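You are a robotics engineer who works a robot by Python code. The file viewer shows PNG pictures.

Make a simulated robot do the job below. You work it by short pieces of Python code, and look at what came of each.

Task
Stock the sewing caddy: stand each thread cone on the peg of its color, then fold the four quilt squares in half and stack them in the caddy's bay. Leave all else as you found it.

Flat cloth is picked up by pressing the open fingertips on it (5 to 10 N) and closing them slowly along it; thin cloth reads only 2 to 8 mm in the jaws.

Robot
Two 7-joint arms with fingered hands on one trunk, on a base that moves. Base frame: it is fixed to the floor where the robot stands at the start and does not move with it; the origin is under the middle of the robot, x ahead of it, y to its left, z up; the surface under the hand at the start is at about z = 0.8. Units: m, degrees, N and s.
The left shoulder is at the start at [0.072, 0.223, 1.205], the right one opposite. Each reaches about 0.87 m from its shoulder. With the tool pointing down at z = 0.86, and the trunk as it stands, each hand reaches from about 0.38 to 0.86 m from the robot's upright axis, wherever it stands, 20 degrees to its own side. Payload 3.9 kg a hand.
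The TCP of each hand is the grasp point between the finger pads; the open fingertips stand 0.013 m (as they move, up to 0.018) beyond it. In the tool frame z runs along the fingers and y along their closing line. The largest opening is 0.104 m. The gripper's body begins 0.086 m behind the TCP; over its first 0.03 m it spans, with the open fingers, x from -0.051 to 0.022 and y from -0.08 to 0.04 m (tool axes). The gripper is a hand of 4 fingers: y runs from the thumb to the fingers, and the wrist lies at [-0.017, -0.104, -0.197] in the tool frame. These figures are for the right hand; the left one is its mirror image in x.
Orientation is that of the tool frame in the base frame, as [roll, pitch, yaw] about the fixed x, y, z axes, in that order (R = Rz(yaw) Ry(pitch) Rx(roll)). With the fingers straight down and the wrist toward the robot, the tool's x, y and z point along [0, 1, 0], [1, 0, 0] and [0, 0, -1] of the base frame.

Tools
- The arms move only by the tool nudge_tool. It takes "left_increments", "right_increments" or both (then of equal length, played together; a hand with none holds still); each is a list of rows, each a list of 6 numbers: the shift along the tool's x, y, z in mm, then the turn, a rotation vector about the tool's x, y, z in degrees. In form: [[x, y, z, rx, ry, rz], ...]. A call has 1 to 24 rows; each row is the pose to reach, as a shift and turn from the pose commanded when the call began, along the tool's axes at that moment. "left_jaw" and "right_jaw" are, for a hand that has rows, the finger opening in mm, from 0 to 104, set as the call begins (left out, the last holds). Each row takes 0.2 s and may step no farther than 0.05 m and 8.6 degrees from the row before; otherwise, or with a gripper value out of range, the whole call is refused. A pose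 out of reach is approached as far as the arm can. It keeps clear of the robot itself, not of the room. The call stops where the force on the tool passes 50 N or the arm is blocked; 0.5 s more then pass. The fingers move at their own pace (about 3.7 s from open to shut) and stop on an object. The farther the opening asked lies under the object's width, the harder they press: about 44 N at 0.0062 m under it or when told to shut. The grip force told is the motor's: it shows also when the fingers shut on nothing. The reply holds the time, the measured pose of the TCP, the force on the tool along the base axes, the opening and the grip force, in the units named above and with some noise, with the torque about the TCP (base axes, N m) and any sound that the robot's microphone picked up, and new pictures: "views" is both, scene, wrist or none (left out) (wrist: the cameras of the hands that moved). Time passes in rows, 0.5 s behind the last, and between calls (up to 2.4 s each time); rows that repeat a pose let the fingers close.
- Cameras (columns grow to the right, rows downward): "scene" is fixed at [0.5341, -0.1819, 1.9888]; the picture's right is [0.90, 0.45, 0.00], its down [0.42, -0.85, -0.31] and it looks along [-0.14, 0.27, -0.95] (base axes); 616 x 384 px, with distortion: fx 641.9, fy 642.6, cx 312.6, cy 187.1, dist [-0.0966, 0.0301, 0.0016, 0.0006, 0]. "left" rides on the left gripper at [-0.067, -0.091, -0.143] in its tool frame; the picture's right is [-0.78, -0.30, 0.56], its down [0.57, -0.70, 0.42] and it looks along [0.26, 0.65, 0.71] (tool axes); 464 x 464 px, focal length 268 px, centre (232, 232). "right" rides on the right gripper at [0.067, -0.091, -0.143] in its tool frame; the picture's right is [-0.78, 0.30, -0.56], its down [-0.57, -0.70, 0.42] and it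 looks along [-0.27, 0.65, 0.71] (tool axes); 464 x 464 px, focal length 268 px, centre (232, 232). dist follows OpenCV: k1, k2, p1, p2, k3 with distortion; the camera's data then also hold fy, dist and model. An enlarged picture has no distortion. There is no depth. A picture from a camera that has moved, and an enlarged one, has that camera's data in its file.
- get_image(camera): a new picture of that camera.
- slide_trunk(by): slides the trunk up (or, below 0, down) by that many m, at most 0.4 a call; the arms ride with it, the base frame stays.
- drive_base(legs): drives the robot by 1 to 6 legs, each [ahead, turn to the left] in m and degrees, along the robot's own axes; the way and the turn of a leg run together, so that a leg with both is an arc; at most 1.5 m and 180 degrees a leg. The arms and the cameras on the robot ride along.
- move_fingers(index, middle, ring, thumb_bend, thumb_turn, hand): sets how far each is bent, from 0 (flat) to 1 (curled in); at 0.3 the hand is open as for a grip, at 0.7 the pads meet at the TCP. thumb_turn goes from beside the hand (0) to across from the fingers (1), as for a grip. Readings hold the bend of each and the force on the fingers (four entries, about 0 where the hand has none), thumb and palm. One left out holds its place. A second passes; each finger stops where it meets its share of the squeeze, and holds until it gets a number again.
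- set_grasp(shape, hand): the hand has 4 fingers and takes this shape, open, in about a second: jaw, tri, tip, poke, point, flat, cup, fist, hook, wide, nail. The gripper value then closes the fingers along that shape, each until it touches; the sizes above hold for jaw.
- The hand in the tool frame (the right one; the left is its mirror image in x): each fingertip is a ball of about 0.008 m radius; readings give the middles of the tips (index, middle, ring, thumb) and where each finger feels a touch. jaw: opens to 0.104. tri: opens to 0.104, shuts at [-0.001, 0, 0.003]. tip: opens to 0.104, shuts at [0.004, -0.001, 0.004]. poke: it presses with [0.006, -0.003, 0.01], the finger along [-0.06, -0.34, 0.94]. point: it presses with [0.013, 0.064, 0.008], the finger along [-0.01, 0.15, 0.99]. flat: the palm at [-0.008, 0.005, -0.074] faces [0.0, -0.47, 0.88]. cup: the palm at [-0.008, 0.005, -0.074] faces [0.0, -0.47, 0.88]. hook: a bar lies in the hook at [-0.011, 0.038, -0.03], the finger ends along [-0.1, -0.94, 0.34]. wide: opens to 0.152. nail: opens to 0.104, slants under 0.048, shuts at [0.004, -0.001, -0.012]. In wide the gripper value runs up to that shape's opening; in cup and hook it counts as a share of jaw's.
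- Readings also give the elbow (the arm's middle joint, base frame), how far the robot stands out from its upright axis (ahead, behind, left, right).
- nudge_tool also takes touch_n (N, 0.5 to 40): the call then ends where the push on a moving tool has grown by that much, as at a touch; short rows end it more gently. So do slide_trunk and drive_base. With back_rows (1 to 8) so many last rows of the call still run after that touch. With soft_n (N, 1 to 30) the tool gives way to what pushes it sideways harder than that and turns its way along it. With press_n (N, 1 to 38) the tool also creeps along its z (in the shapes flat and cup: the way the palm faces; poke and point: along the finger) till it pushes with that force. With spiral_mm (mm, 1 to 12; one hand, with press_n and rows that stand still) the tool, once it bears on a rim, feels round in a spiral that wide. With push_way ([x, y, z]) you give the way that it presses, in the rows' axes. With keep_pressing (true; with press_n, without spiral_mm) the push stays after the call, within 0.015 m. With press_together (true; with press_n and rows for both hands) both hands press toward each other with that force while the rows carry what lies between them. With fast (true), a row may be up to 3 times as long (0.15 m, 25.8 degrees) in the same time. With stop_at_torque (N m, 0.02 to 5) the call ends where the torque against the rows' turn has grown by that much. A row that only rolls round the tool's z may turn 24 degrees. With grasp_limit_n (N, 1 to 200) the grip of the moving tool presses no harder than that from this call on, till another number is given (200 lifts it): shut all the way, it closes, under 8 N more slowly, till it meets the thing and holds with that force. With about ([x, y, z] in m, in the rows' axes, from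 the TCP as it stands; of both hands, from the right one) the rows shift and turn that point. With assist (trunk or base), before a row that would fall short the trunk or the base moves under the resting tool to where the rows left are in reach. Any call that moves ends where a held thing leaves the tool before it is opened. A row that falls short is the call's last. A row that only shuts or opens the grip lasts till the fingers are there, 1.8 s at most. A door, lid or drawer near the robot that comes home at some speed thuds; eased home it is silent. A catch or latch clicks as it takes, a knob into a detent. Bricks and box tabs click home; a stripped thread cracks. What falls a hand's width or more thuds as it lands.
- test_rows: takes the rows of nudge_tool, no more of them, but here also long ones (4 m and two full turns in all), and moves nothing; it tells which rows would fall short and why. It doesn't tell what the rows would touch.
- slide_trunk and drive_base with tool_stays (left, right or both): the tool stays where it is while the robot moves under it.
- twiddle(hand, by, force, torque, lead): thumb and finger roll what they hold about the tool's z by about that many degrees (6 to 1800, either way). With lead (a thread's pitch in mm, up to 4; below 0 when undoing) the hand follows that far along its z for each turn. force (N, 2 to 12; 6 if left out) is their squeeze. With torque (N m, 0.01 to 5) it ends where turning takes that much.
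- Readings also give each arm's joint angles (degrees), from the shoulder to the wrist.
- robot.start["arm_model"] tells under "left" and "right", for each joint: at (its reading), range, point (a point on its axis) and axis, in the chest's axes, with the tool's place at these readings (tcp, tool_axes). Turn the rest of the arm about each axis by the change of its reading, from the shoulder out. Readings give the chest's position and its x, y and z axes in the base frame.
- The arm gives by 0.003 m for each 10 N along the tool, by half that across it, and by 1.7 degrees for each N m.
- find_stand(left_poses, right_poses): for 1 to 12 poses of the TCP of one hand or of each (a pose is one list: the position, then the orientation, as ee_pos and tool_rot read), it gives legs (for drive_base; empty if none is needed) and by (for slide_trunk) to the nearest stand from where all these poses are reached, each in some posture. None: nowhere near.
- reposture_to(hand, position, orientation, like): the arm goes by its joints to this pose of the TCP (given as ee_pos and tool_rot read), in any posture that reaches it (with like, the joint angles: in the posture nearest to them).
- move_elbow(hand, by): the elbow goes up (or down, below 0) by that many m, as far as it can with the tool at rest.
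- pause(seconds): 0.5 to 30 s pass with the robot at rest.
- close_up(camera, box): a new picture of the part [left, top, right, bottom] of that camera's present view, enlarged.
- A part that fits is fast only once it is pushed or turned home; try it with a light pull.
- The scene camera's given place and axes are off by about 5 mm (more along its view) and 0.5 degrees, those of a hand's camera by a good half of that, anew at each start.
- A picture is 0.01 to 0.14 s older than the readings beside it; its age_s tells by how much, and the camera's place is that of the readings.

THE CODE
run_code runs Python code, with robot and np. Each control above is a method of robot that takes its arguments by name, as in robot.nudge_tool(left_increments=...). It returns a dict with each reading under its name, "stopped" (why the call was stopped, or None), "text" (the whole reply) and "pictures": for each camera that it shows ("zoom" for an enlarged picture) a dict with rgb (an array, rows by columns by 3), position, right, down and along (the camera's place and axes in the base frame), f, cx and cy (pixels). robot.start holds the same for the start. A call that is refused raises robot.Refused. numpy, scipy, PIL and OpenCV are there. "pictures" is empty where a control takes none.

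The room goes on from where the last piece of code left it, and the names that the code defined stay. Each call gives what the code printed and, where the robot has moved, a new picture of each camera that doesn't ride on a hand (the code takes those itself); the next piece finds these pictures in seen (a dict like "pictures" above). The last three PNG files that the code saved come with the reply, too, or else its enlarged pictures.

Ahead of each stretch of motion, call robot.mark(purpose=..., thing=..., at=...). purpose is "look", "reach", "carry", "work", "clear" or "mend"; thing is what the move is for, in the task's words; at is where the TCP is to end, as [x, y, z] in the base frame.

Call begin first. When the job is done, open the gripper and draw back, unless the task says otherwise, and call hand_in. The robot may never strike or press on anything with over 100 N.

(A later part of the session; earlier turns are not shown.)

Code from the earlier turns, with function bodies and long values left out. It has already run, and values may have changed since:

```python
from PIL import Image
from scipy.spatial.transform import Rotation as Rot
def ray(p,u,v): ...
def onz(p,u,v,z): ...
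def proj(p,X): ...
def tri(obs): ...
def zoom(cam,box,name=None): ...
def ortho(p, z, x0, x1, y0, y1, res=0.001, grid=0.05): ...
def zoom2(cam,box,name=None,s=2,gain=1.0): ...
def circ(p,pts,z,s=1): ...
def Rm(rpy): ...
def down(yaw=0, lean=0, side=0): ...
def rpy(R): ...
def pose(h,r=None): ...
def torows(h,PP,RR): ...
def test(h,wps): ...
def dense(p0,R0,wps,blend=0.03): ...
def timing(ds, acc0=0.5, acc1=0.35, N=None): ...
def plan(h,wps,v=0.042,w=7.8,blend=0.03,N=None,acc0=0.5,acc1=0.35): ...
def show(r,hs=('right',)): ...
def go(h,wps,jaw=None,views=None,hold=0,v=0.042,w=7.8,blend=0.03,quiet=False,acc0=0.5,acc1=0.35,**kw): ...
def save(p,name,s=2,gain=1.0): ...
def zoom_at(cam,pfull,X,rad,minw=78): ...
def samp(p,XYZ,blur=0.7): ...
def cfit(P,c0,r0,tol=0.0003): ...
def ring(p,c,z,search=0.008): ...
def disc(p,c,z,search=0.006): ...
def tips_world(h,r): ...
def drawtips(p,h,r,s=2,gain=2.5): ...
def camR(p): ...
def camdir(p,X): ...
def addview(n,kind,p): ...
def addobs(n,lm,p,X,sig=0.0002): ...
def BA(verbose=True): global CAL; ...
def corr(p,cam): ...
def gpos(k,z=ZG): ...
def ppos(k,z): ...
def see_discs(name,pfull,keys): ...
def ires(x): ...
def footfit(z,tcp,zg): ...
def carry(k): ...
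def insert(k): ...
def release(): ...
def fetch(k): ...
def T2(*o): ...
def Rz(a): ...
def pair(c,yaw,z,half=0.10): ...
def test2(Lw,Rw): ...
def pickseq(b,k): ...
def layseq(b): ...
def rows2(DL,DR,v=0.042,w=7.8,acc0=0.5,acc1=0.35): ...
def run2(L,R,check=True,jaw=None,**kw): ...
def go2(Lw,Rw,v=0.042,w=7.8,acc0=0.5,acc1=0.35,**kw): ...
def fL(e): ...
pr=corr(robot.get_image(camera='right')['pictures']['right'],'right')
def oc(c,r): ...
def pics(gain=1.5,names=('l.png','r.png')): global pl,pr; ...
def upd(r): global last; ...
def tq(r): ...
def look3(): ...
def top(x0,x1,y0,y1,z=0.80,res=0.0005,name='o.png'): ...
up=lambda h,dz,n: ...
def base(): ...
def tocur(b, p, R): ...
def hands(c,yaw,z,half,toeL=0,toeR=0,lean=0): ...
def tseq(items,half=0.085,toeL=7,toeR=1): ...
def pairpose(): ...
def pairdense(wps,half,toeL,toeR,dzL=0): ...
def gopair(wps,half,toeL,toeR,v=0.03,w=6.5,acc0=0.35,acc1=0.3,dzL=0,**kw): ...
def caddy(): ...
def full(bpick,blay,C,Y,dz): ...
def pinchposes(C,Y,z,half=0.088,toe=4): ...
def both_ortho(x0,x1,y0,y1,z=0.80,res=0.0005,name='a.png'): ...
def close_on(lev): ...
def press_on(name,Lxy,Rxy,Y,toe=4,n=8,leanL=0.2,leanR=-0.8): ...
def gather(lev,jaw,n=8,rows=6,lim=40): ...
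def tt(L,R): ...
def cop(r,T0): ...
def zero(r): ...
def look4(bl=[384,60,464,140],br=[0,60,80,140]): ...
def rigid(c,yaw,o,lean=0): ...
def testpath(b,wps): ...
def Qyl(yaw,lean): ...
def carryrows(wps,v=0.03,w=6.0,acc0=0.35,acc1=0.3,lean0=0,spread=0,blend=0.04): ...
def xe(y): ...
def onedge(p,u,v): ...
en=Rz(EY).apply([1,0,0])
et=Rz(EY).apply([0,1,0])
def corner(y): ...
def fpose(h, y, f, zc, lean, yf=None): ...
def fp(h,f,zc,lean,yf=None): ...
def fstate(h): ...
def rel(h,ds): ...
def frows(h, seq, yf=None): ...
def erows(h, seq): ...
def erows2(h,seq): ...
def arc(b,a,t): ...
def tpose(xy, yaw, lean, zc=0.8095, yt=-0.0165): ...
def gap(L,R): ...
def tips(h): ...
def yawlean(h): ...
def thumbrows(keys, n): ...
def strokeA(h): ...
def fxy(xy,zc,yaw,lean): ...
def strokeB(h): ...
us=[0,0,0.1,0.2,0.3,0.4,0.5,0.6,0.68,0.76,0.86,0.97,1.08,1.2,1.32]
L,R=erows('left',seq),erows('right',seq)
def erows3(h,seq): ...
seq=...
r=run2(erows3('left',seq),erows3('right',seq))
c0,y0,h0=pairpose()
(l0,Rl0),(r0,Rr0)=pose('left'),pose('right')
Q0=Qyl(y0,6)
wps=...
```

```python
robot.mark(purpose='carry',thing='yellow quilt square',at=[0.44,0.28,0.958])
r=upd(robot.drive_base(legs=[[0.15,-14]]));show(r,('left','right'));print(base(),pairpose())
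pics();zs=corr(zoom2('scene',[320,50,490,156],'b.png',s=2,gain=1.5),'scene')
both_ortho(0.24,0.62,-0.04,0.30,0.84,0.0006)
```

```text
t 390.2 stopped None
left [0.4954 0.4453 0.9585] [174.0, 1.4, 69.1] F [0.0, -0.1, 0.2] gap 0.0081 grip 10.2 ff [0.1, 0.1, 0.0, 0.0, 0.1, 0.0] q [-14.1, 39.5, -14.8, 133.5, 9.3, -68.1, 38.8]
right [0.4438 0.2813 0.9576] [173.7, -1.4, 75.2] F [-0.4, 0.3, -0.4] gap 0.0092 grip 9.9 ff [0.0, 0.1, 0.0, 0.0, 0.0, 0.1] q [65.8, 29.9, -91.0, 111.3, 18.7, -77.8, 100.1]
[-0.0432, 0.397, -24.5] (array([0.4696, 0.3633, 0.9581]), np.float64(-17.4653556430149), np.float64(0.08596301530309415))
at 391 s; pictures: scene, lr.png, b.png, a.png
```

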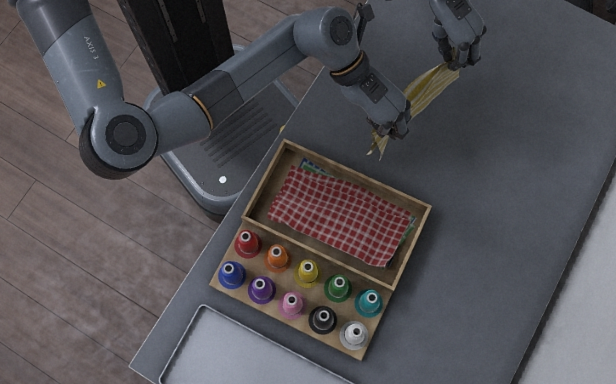

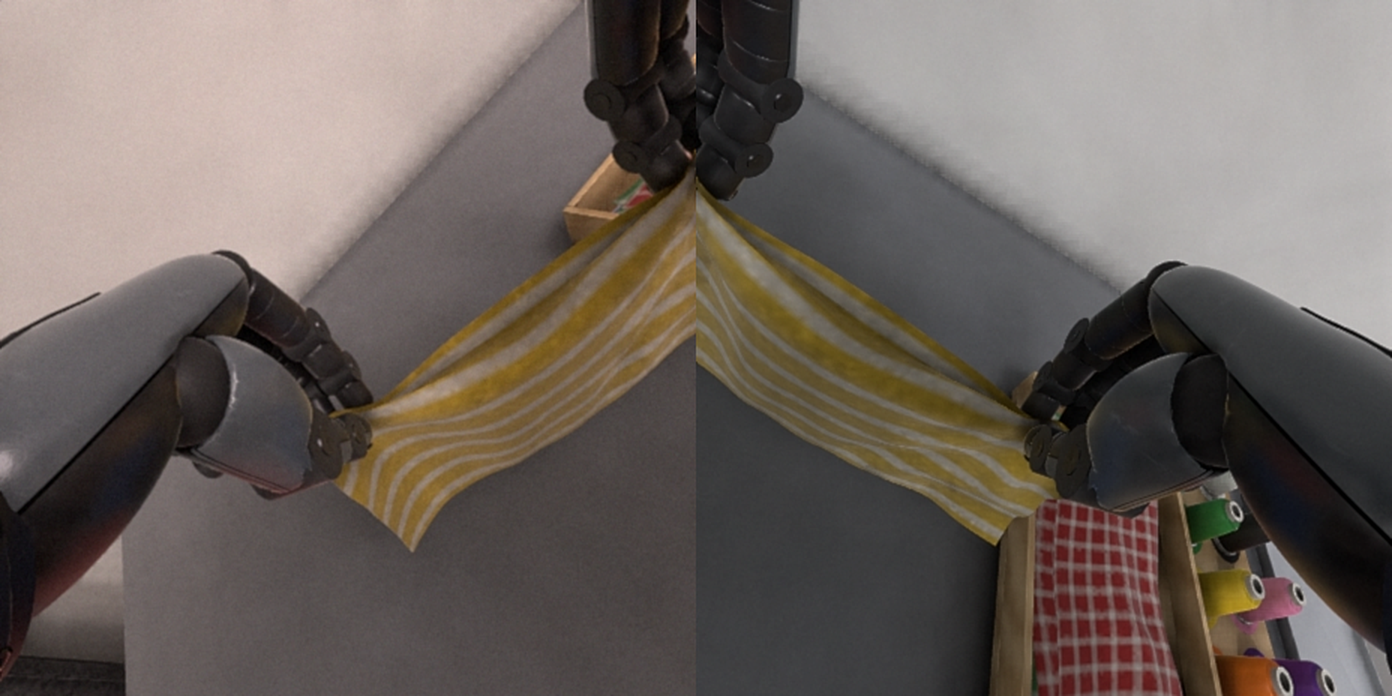

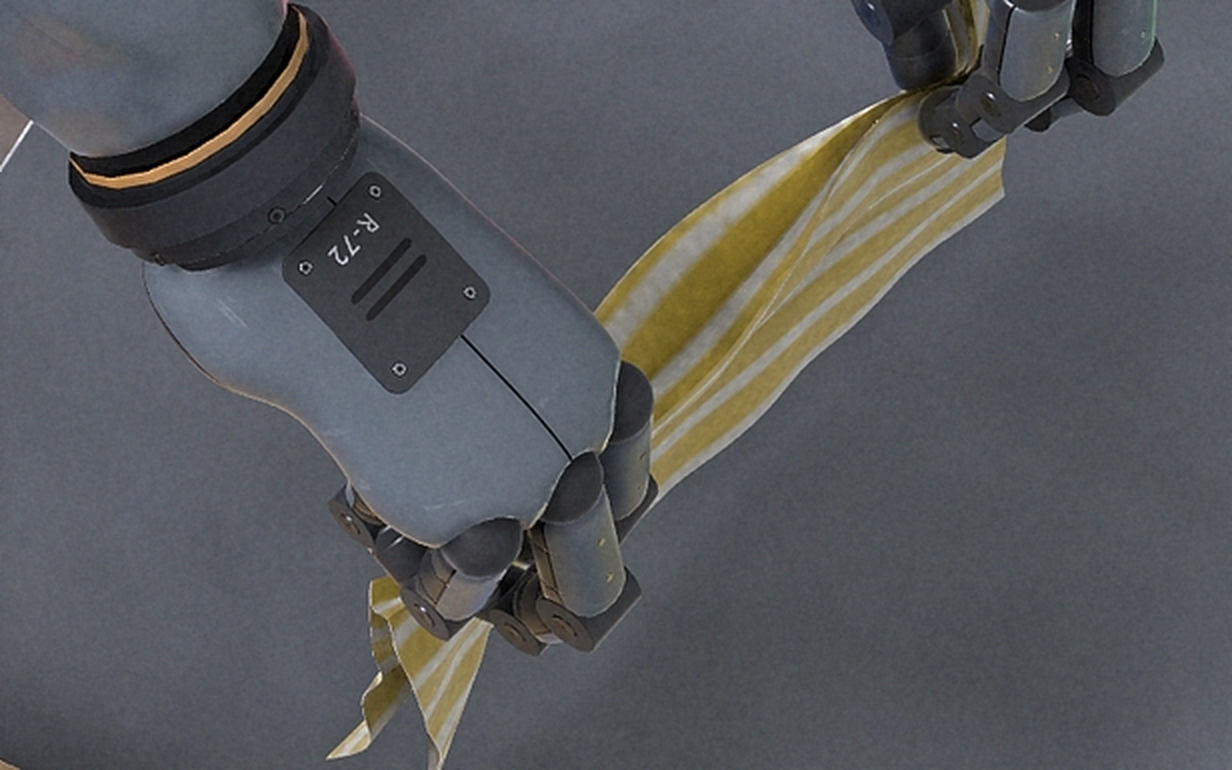

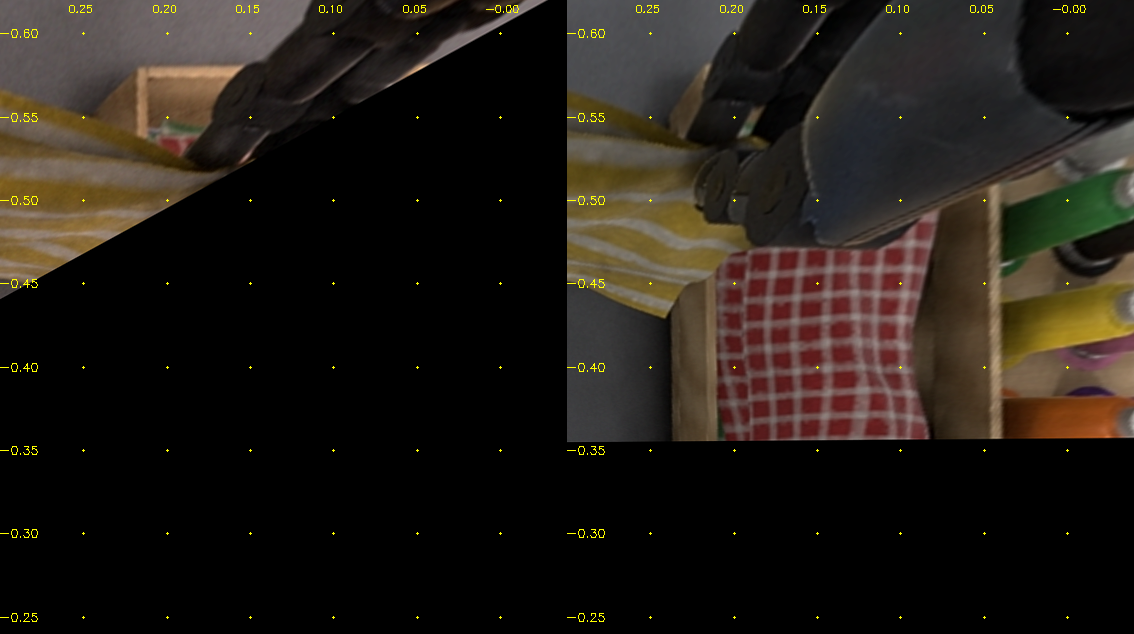

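```python
X,e=tri([(zs,328/2,758/2),(pr,(998-696)/1.5,545/1.5)]);print(X,e,pose('right')[0]-X)
W=[((0.462,0.33,0.955),-52,7),((0.442,0.285,0.937),-84,8),((0.438,0.245,0.905),-88,7),((0.437,0.18,0.895),-89.5,4),((0.437,0.132,0.875),-89.5,0),((0.437,0.098,0.853),-89.5,-4)]
L,R=carryrows(W,v=0.026,w=5.6,lean0=6);t=tt(L,R);print(len(L),t)
assert 'every row' in t
robot.mark(purpose='carry',thing='yellow quilt square',at=[0.352,0.097,0.853])
r=run2(L,R,check=False);print(pairpose())
pics();both_ortho(0.26,0.60,0.02,0.25,0.82,0.0004)
```

```text
[0.4266 0.2477 0.8554] [np.float64(0.0011234132844603832), np.float64(0.0011234132844604985)] [0.0172 0.0336 0.1022]
23 every row is in reach
t 396.6 stopped None
left [0.5226 0.0983 0.8528] [-176.0, 2.2, -2.9] F [-0.1, 0.2, 0.2] gap 0.0078 grip 10.2 ff [0.0, 0.0, 0.0, 0.0, 0.0, 0.0] q [52.5, 12.1, -48.9, 54.3, 66.3, -56.4, -32.6]
right [0.3509 0.097  0.8519] [-176.2, -1.9, 2.8] F [-0.1, -0.2, -0.2] gap 0.0089 grip 9.2 ff [0.1, 0.0, 0.0, 0.0, 0.0, 0.0] q [71.8, 40.1, -106.6, 109.8, 49.9, -87.7, 160.9]
(array([0.4367, 0.0977, 0.8523]), np.float64(-89.56620215413903), np.float64(0.0858524606519813))
at 397 s; pictures: scene, lr.png, a.png
```

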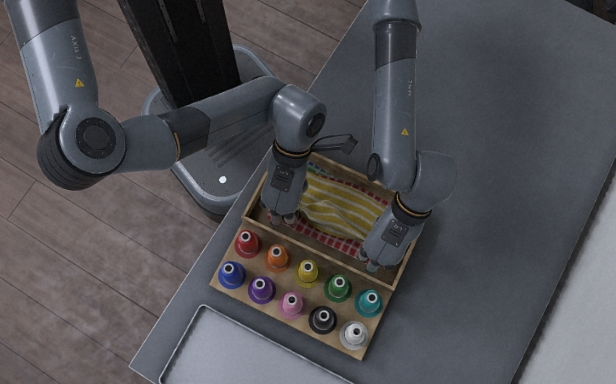

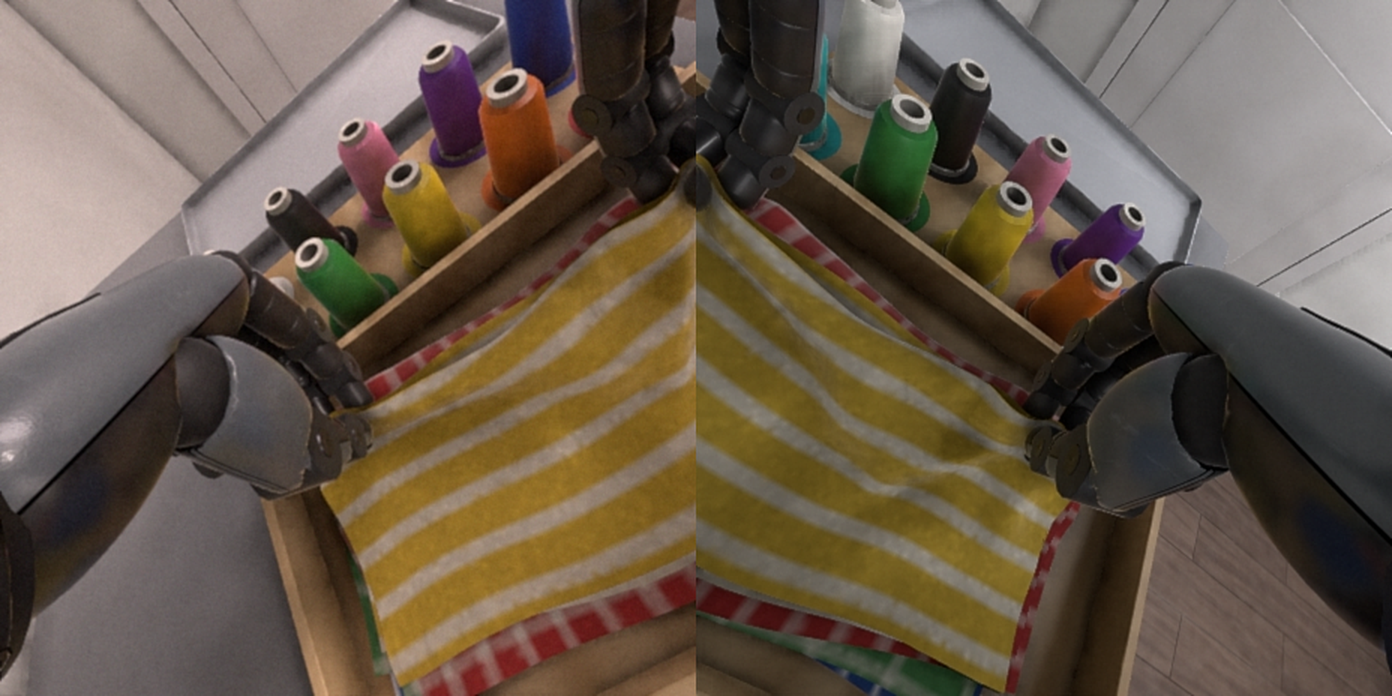

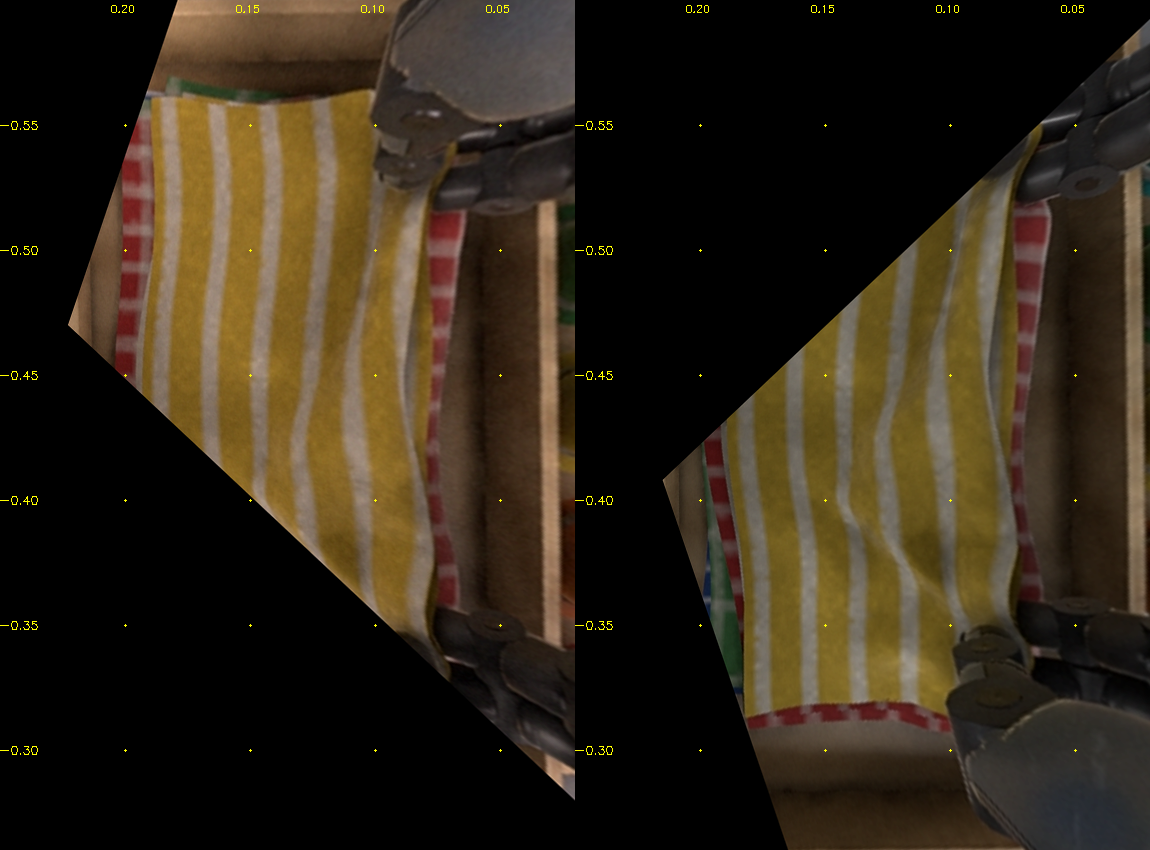

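```python
robot.mark(purpose='clear',thing='yellow quilt square',at=[0.351,0.115,0.91])
(l0,Rl0),(r0,Rr0)=pose('left'),pose('right')
ds=[[0,-0.002,0],[0,-0.003,0.0005],[0,-0.004,0.002],[0,-0.004,0.006],[0,-0.002,0.016],[0,0.003,0.031],[0,0.011,0.046],[0,0.02,0.056]]
L,R=torows('left',[l0+d+[0.002,0,0] for d in ds],[Rl0]*len(ds)),torows('right',[r0+d-[0.002,0,0] for d in ds],[Rr0]*len(ds));print(tt(L,R))
r=run2(L,R,jaw=24)
pics();both_ortho(0.26,0.60,0.02,0.25,0.82,0.0004)
```

```text
every row is in reach
t 398.6 stopped None
left [0.5241 0.1195 0.9096] [-176.2, 2.1, -2.8] F [-0.1, -0.2, 0.1] gap 0.0233 grip 0.1 ff [0.1, 0.1, 0.0, 0.1, 0.0, 0.0] q [50.2, 19.9, -46.3, 70.0, 64.7, -63.4, -25.6]
right [0.3487 0.1176 0.9086] [-176.3, -1.9, 2.8] F [0.0, -0.2, -0.1] gap 0.0229 grip 0.0 ff [0.1, 0.0, 0.1, 0.1, 0.0, 0.0] q [76.1, 42.3, -102.2, 117.4, 55.3, -93.9, 161.9]
at 399 s; pictures: scene, lr.png, a.png
```

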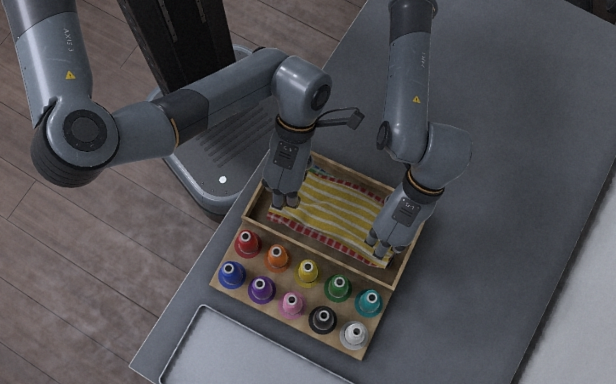

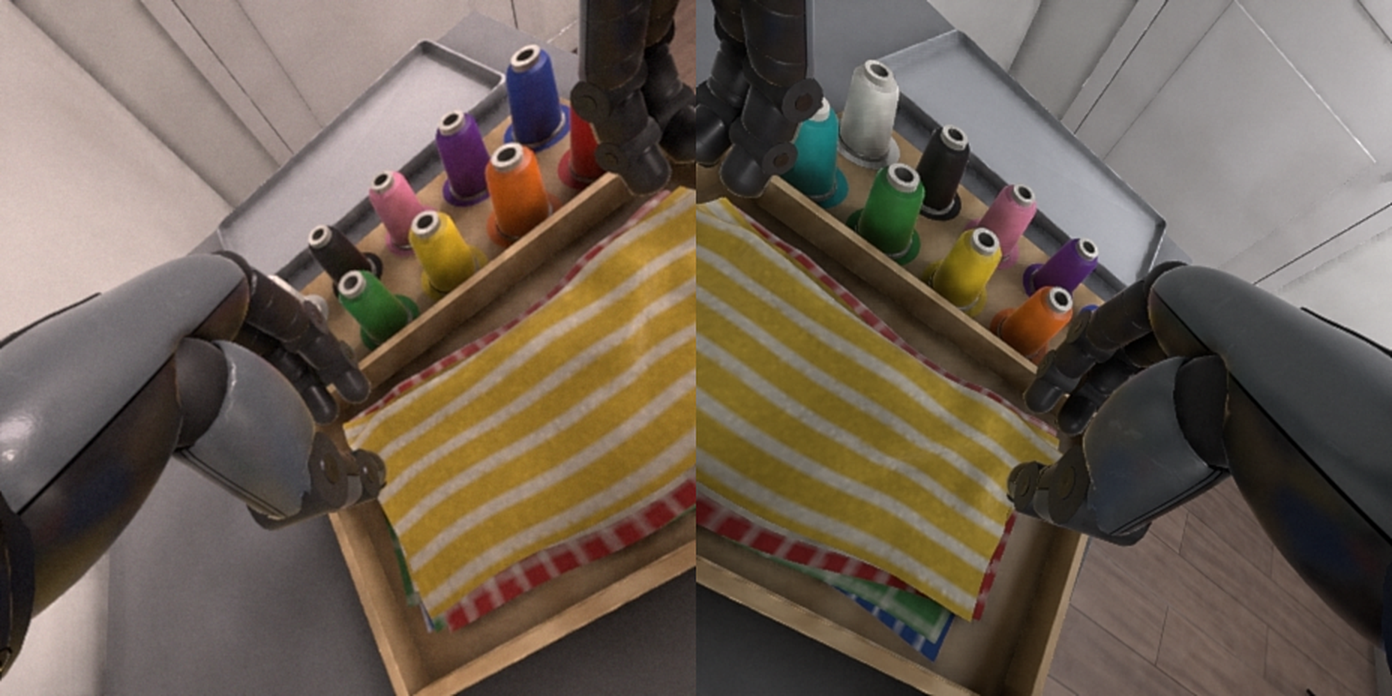

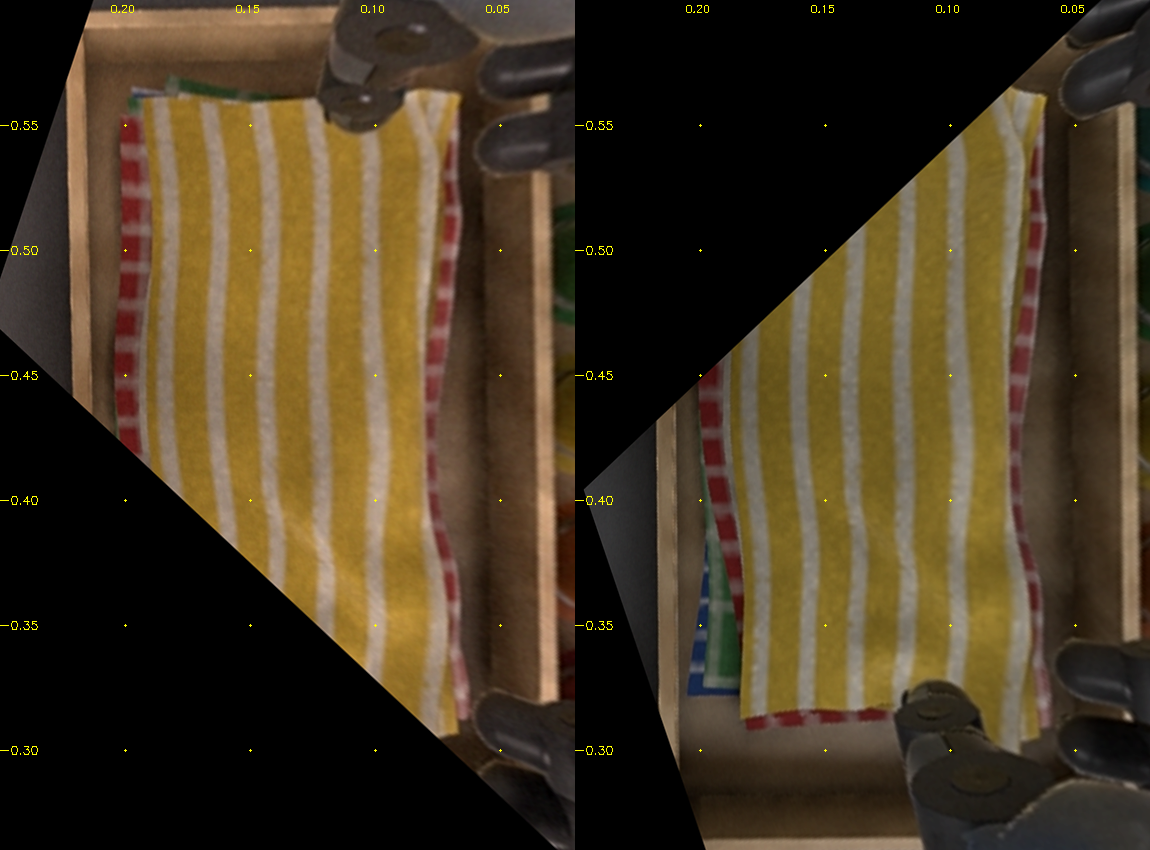

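```python
(l0,Rl0),(r0,Rr0)=pose('left'),pose('right')
Lw=[([0.52,0.22,0.965],down(-78,4)),([0.44,0.52,1.0],down(-32,12))]
Rw=[([0.335,0.17,0.965],down(-70,4)),([0.30,0.20,1.0],down(-38,12))]
L,R=rows2(dense(l0,Rl0,Lw,0.06),dense(r0,Rr0,Rw,0.06),0.044,7.5,0.4,0.3);t=tt(L,R);print(len(L),t,gap(L,R))
```

```text
12 every row is in reach [0.061 0.064 0.069 0.075 0.085 0.1   0.119 0.14  0.163 0.186 0.2   0.208]
at 399 s; pictures: scene
```

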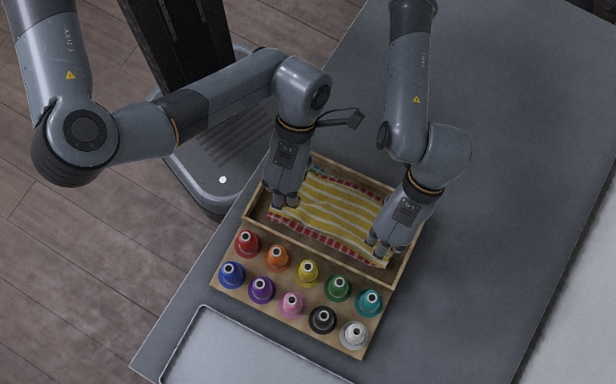

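```python
robot.mark(purpose='clear',thing='sewing caddy',at=[0.30,0.20,1.0])
r=run2(L,R,check=False,jaw=104,grasp_limit_n=200)
zc=top(0.24,0.62,-0.13,0.26,0.825,0.0004)
pics()
```

```text
t 402.1 stopped None
left [0.4392 0.5179 1.0008] [168.2, -0.1, 57.9] F [0.0, -0.1, 0.3] gap 0.1029 grip 0.0 ff [0.0, 0.0, 0.0, 0.1, 0.0, 0.0] q [-61.0, 81.0, 14.4, 143.9, 3.5, -29.3, 69.4]
right [0.3    0.1999 0.9999] [167.8, -0.1, 51.9] F [-0.3, -0.3, 0.2] gap 0.0943 grip 0.1 ff [0.0, 0.1, 0.0, 0.1, 0.0, 0.1] q [92.4, 41.0, -117.0, 143.5, 29.7, -99.0, 146.3]
at 403 s; pictures: scene, o.png, lr.png
```

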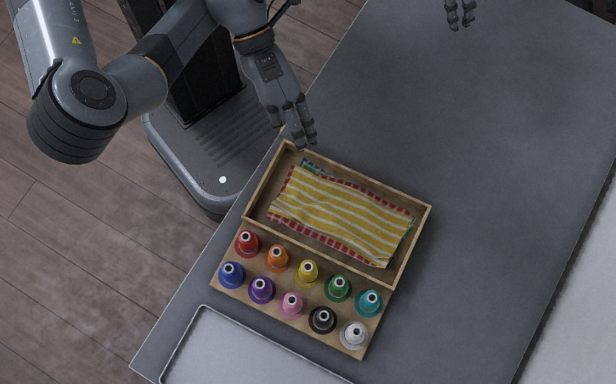

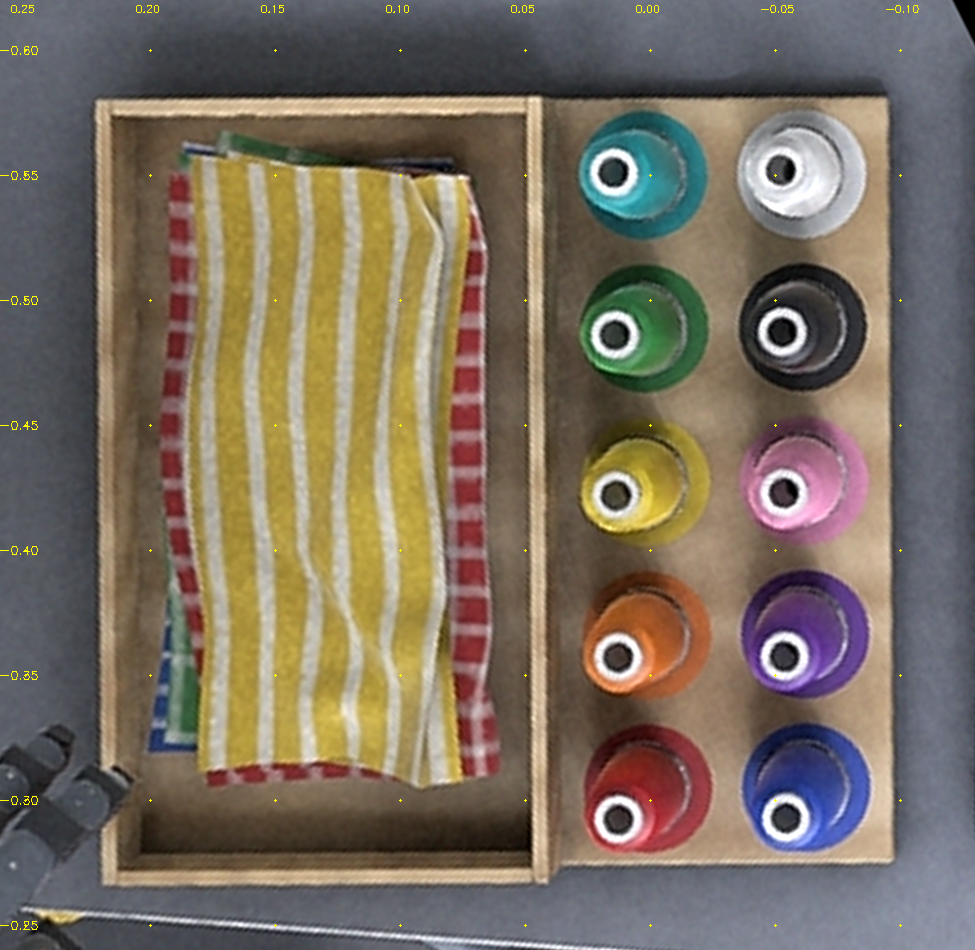

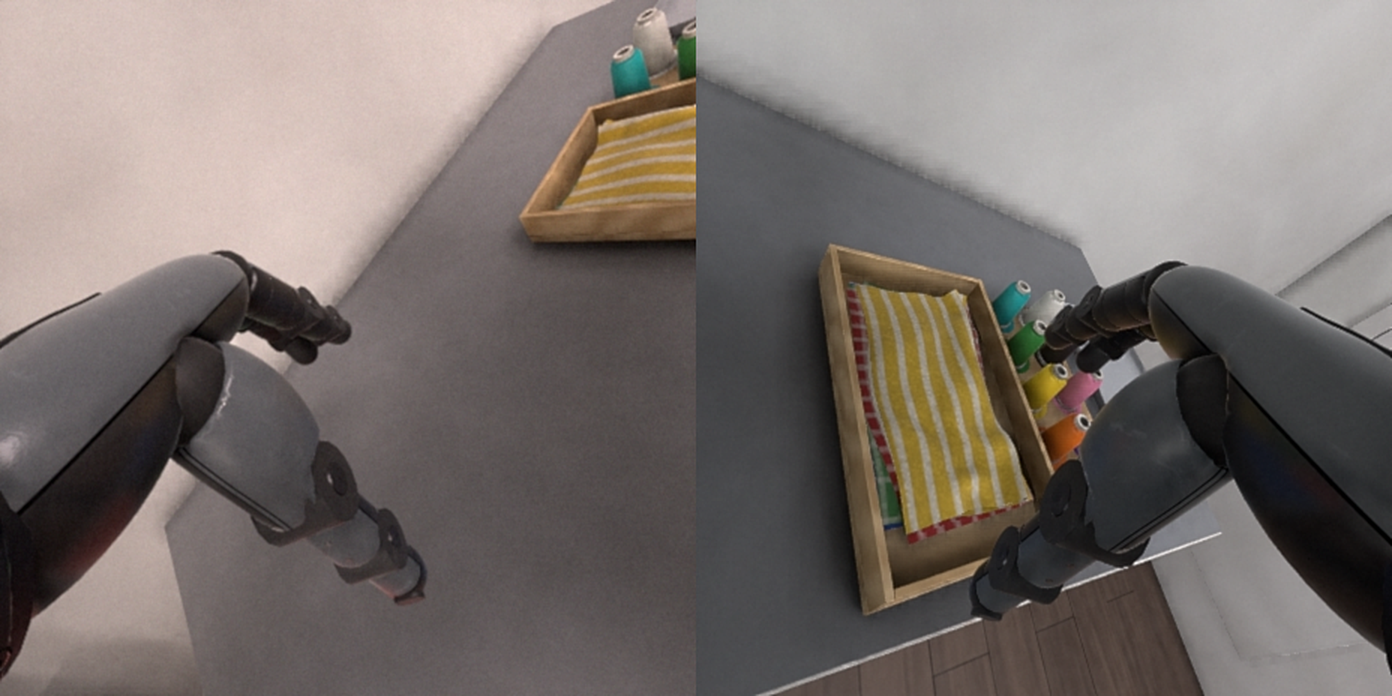

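```python
S0=corr(robot.start['pictures']['scene'],'scene');Sx=corr(robot.get_image(camera='scene')['pictures']['scene'],'scene')
a=ortho(S0,0.84,0.15,0.70,-0.45,0.30,0.001);b=ortho(Sx,0.84,0.15,0.70,-0.45,0.30,0.001)
Image.fromarray(np.clip(np.hstack([a,b])*1.4,0,255).astype(np.uint8)).save('a.png')
zoom2('right',[80,150,250,420],'b.png',s=2,gain=2.0)
r=robot.get_image(camera='scene');print({k:r.get(k) for k in ('left_finger_gap','right_finger_gap')})
```

```text
{'left_finger_gap': None, 'right_finger_gap': None}
at 406 s; pictures: a.png, b.png
```

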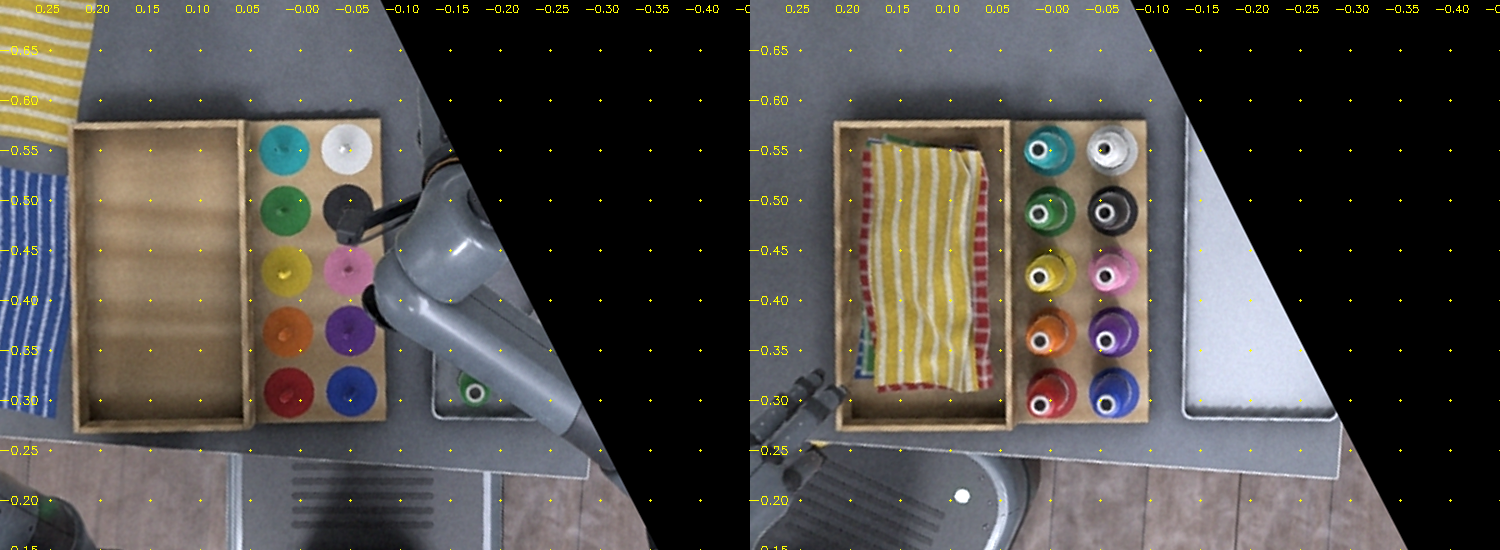

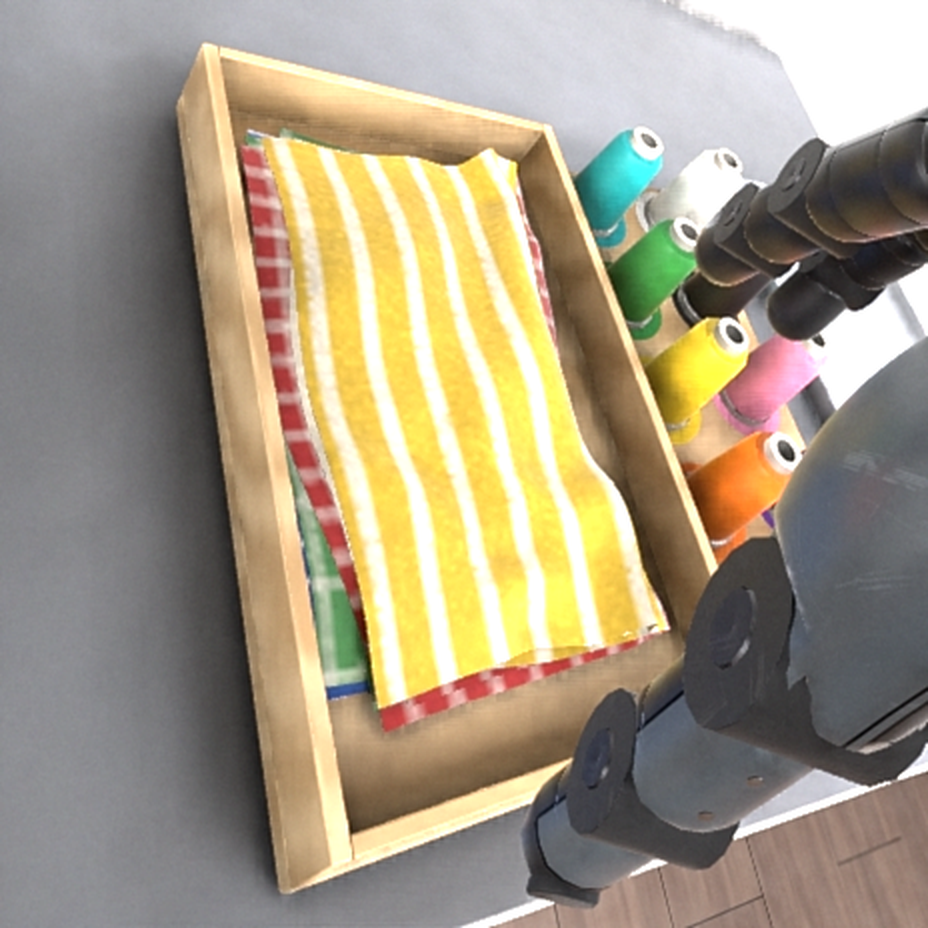

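Request:
hand_in()

```text
Handed in.
```

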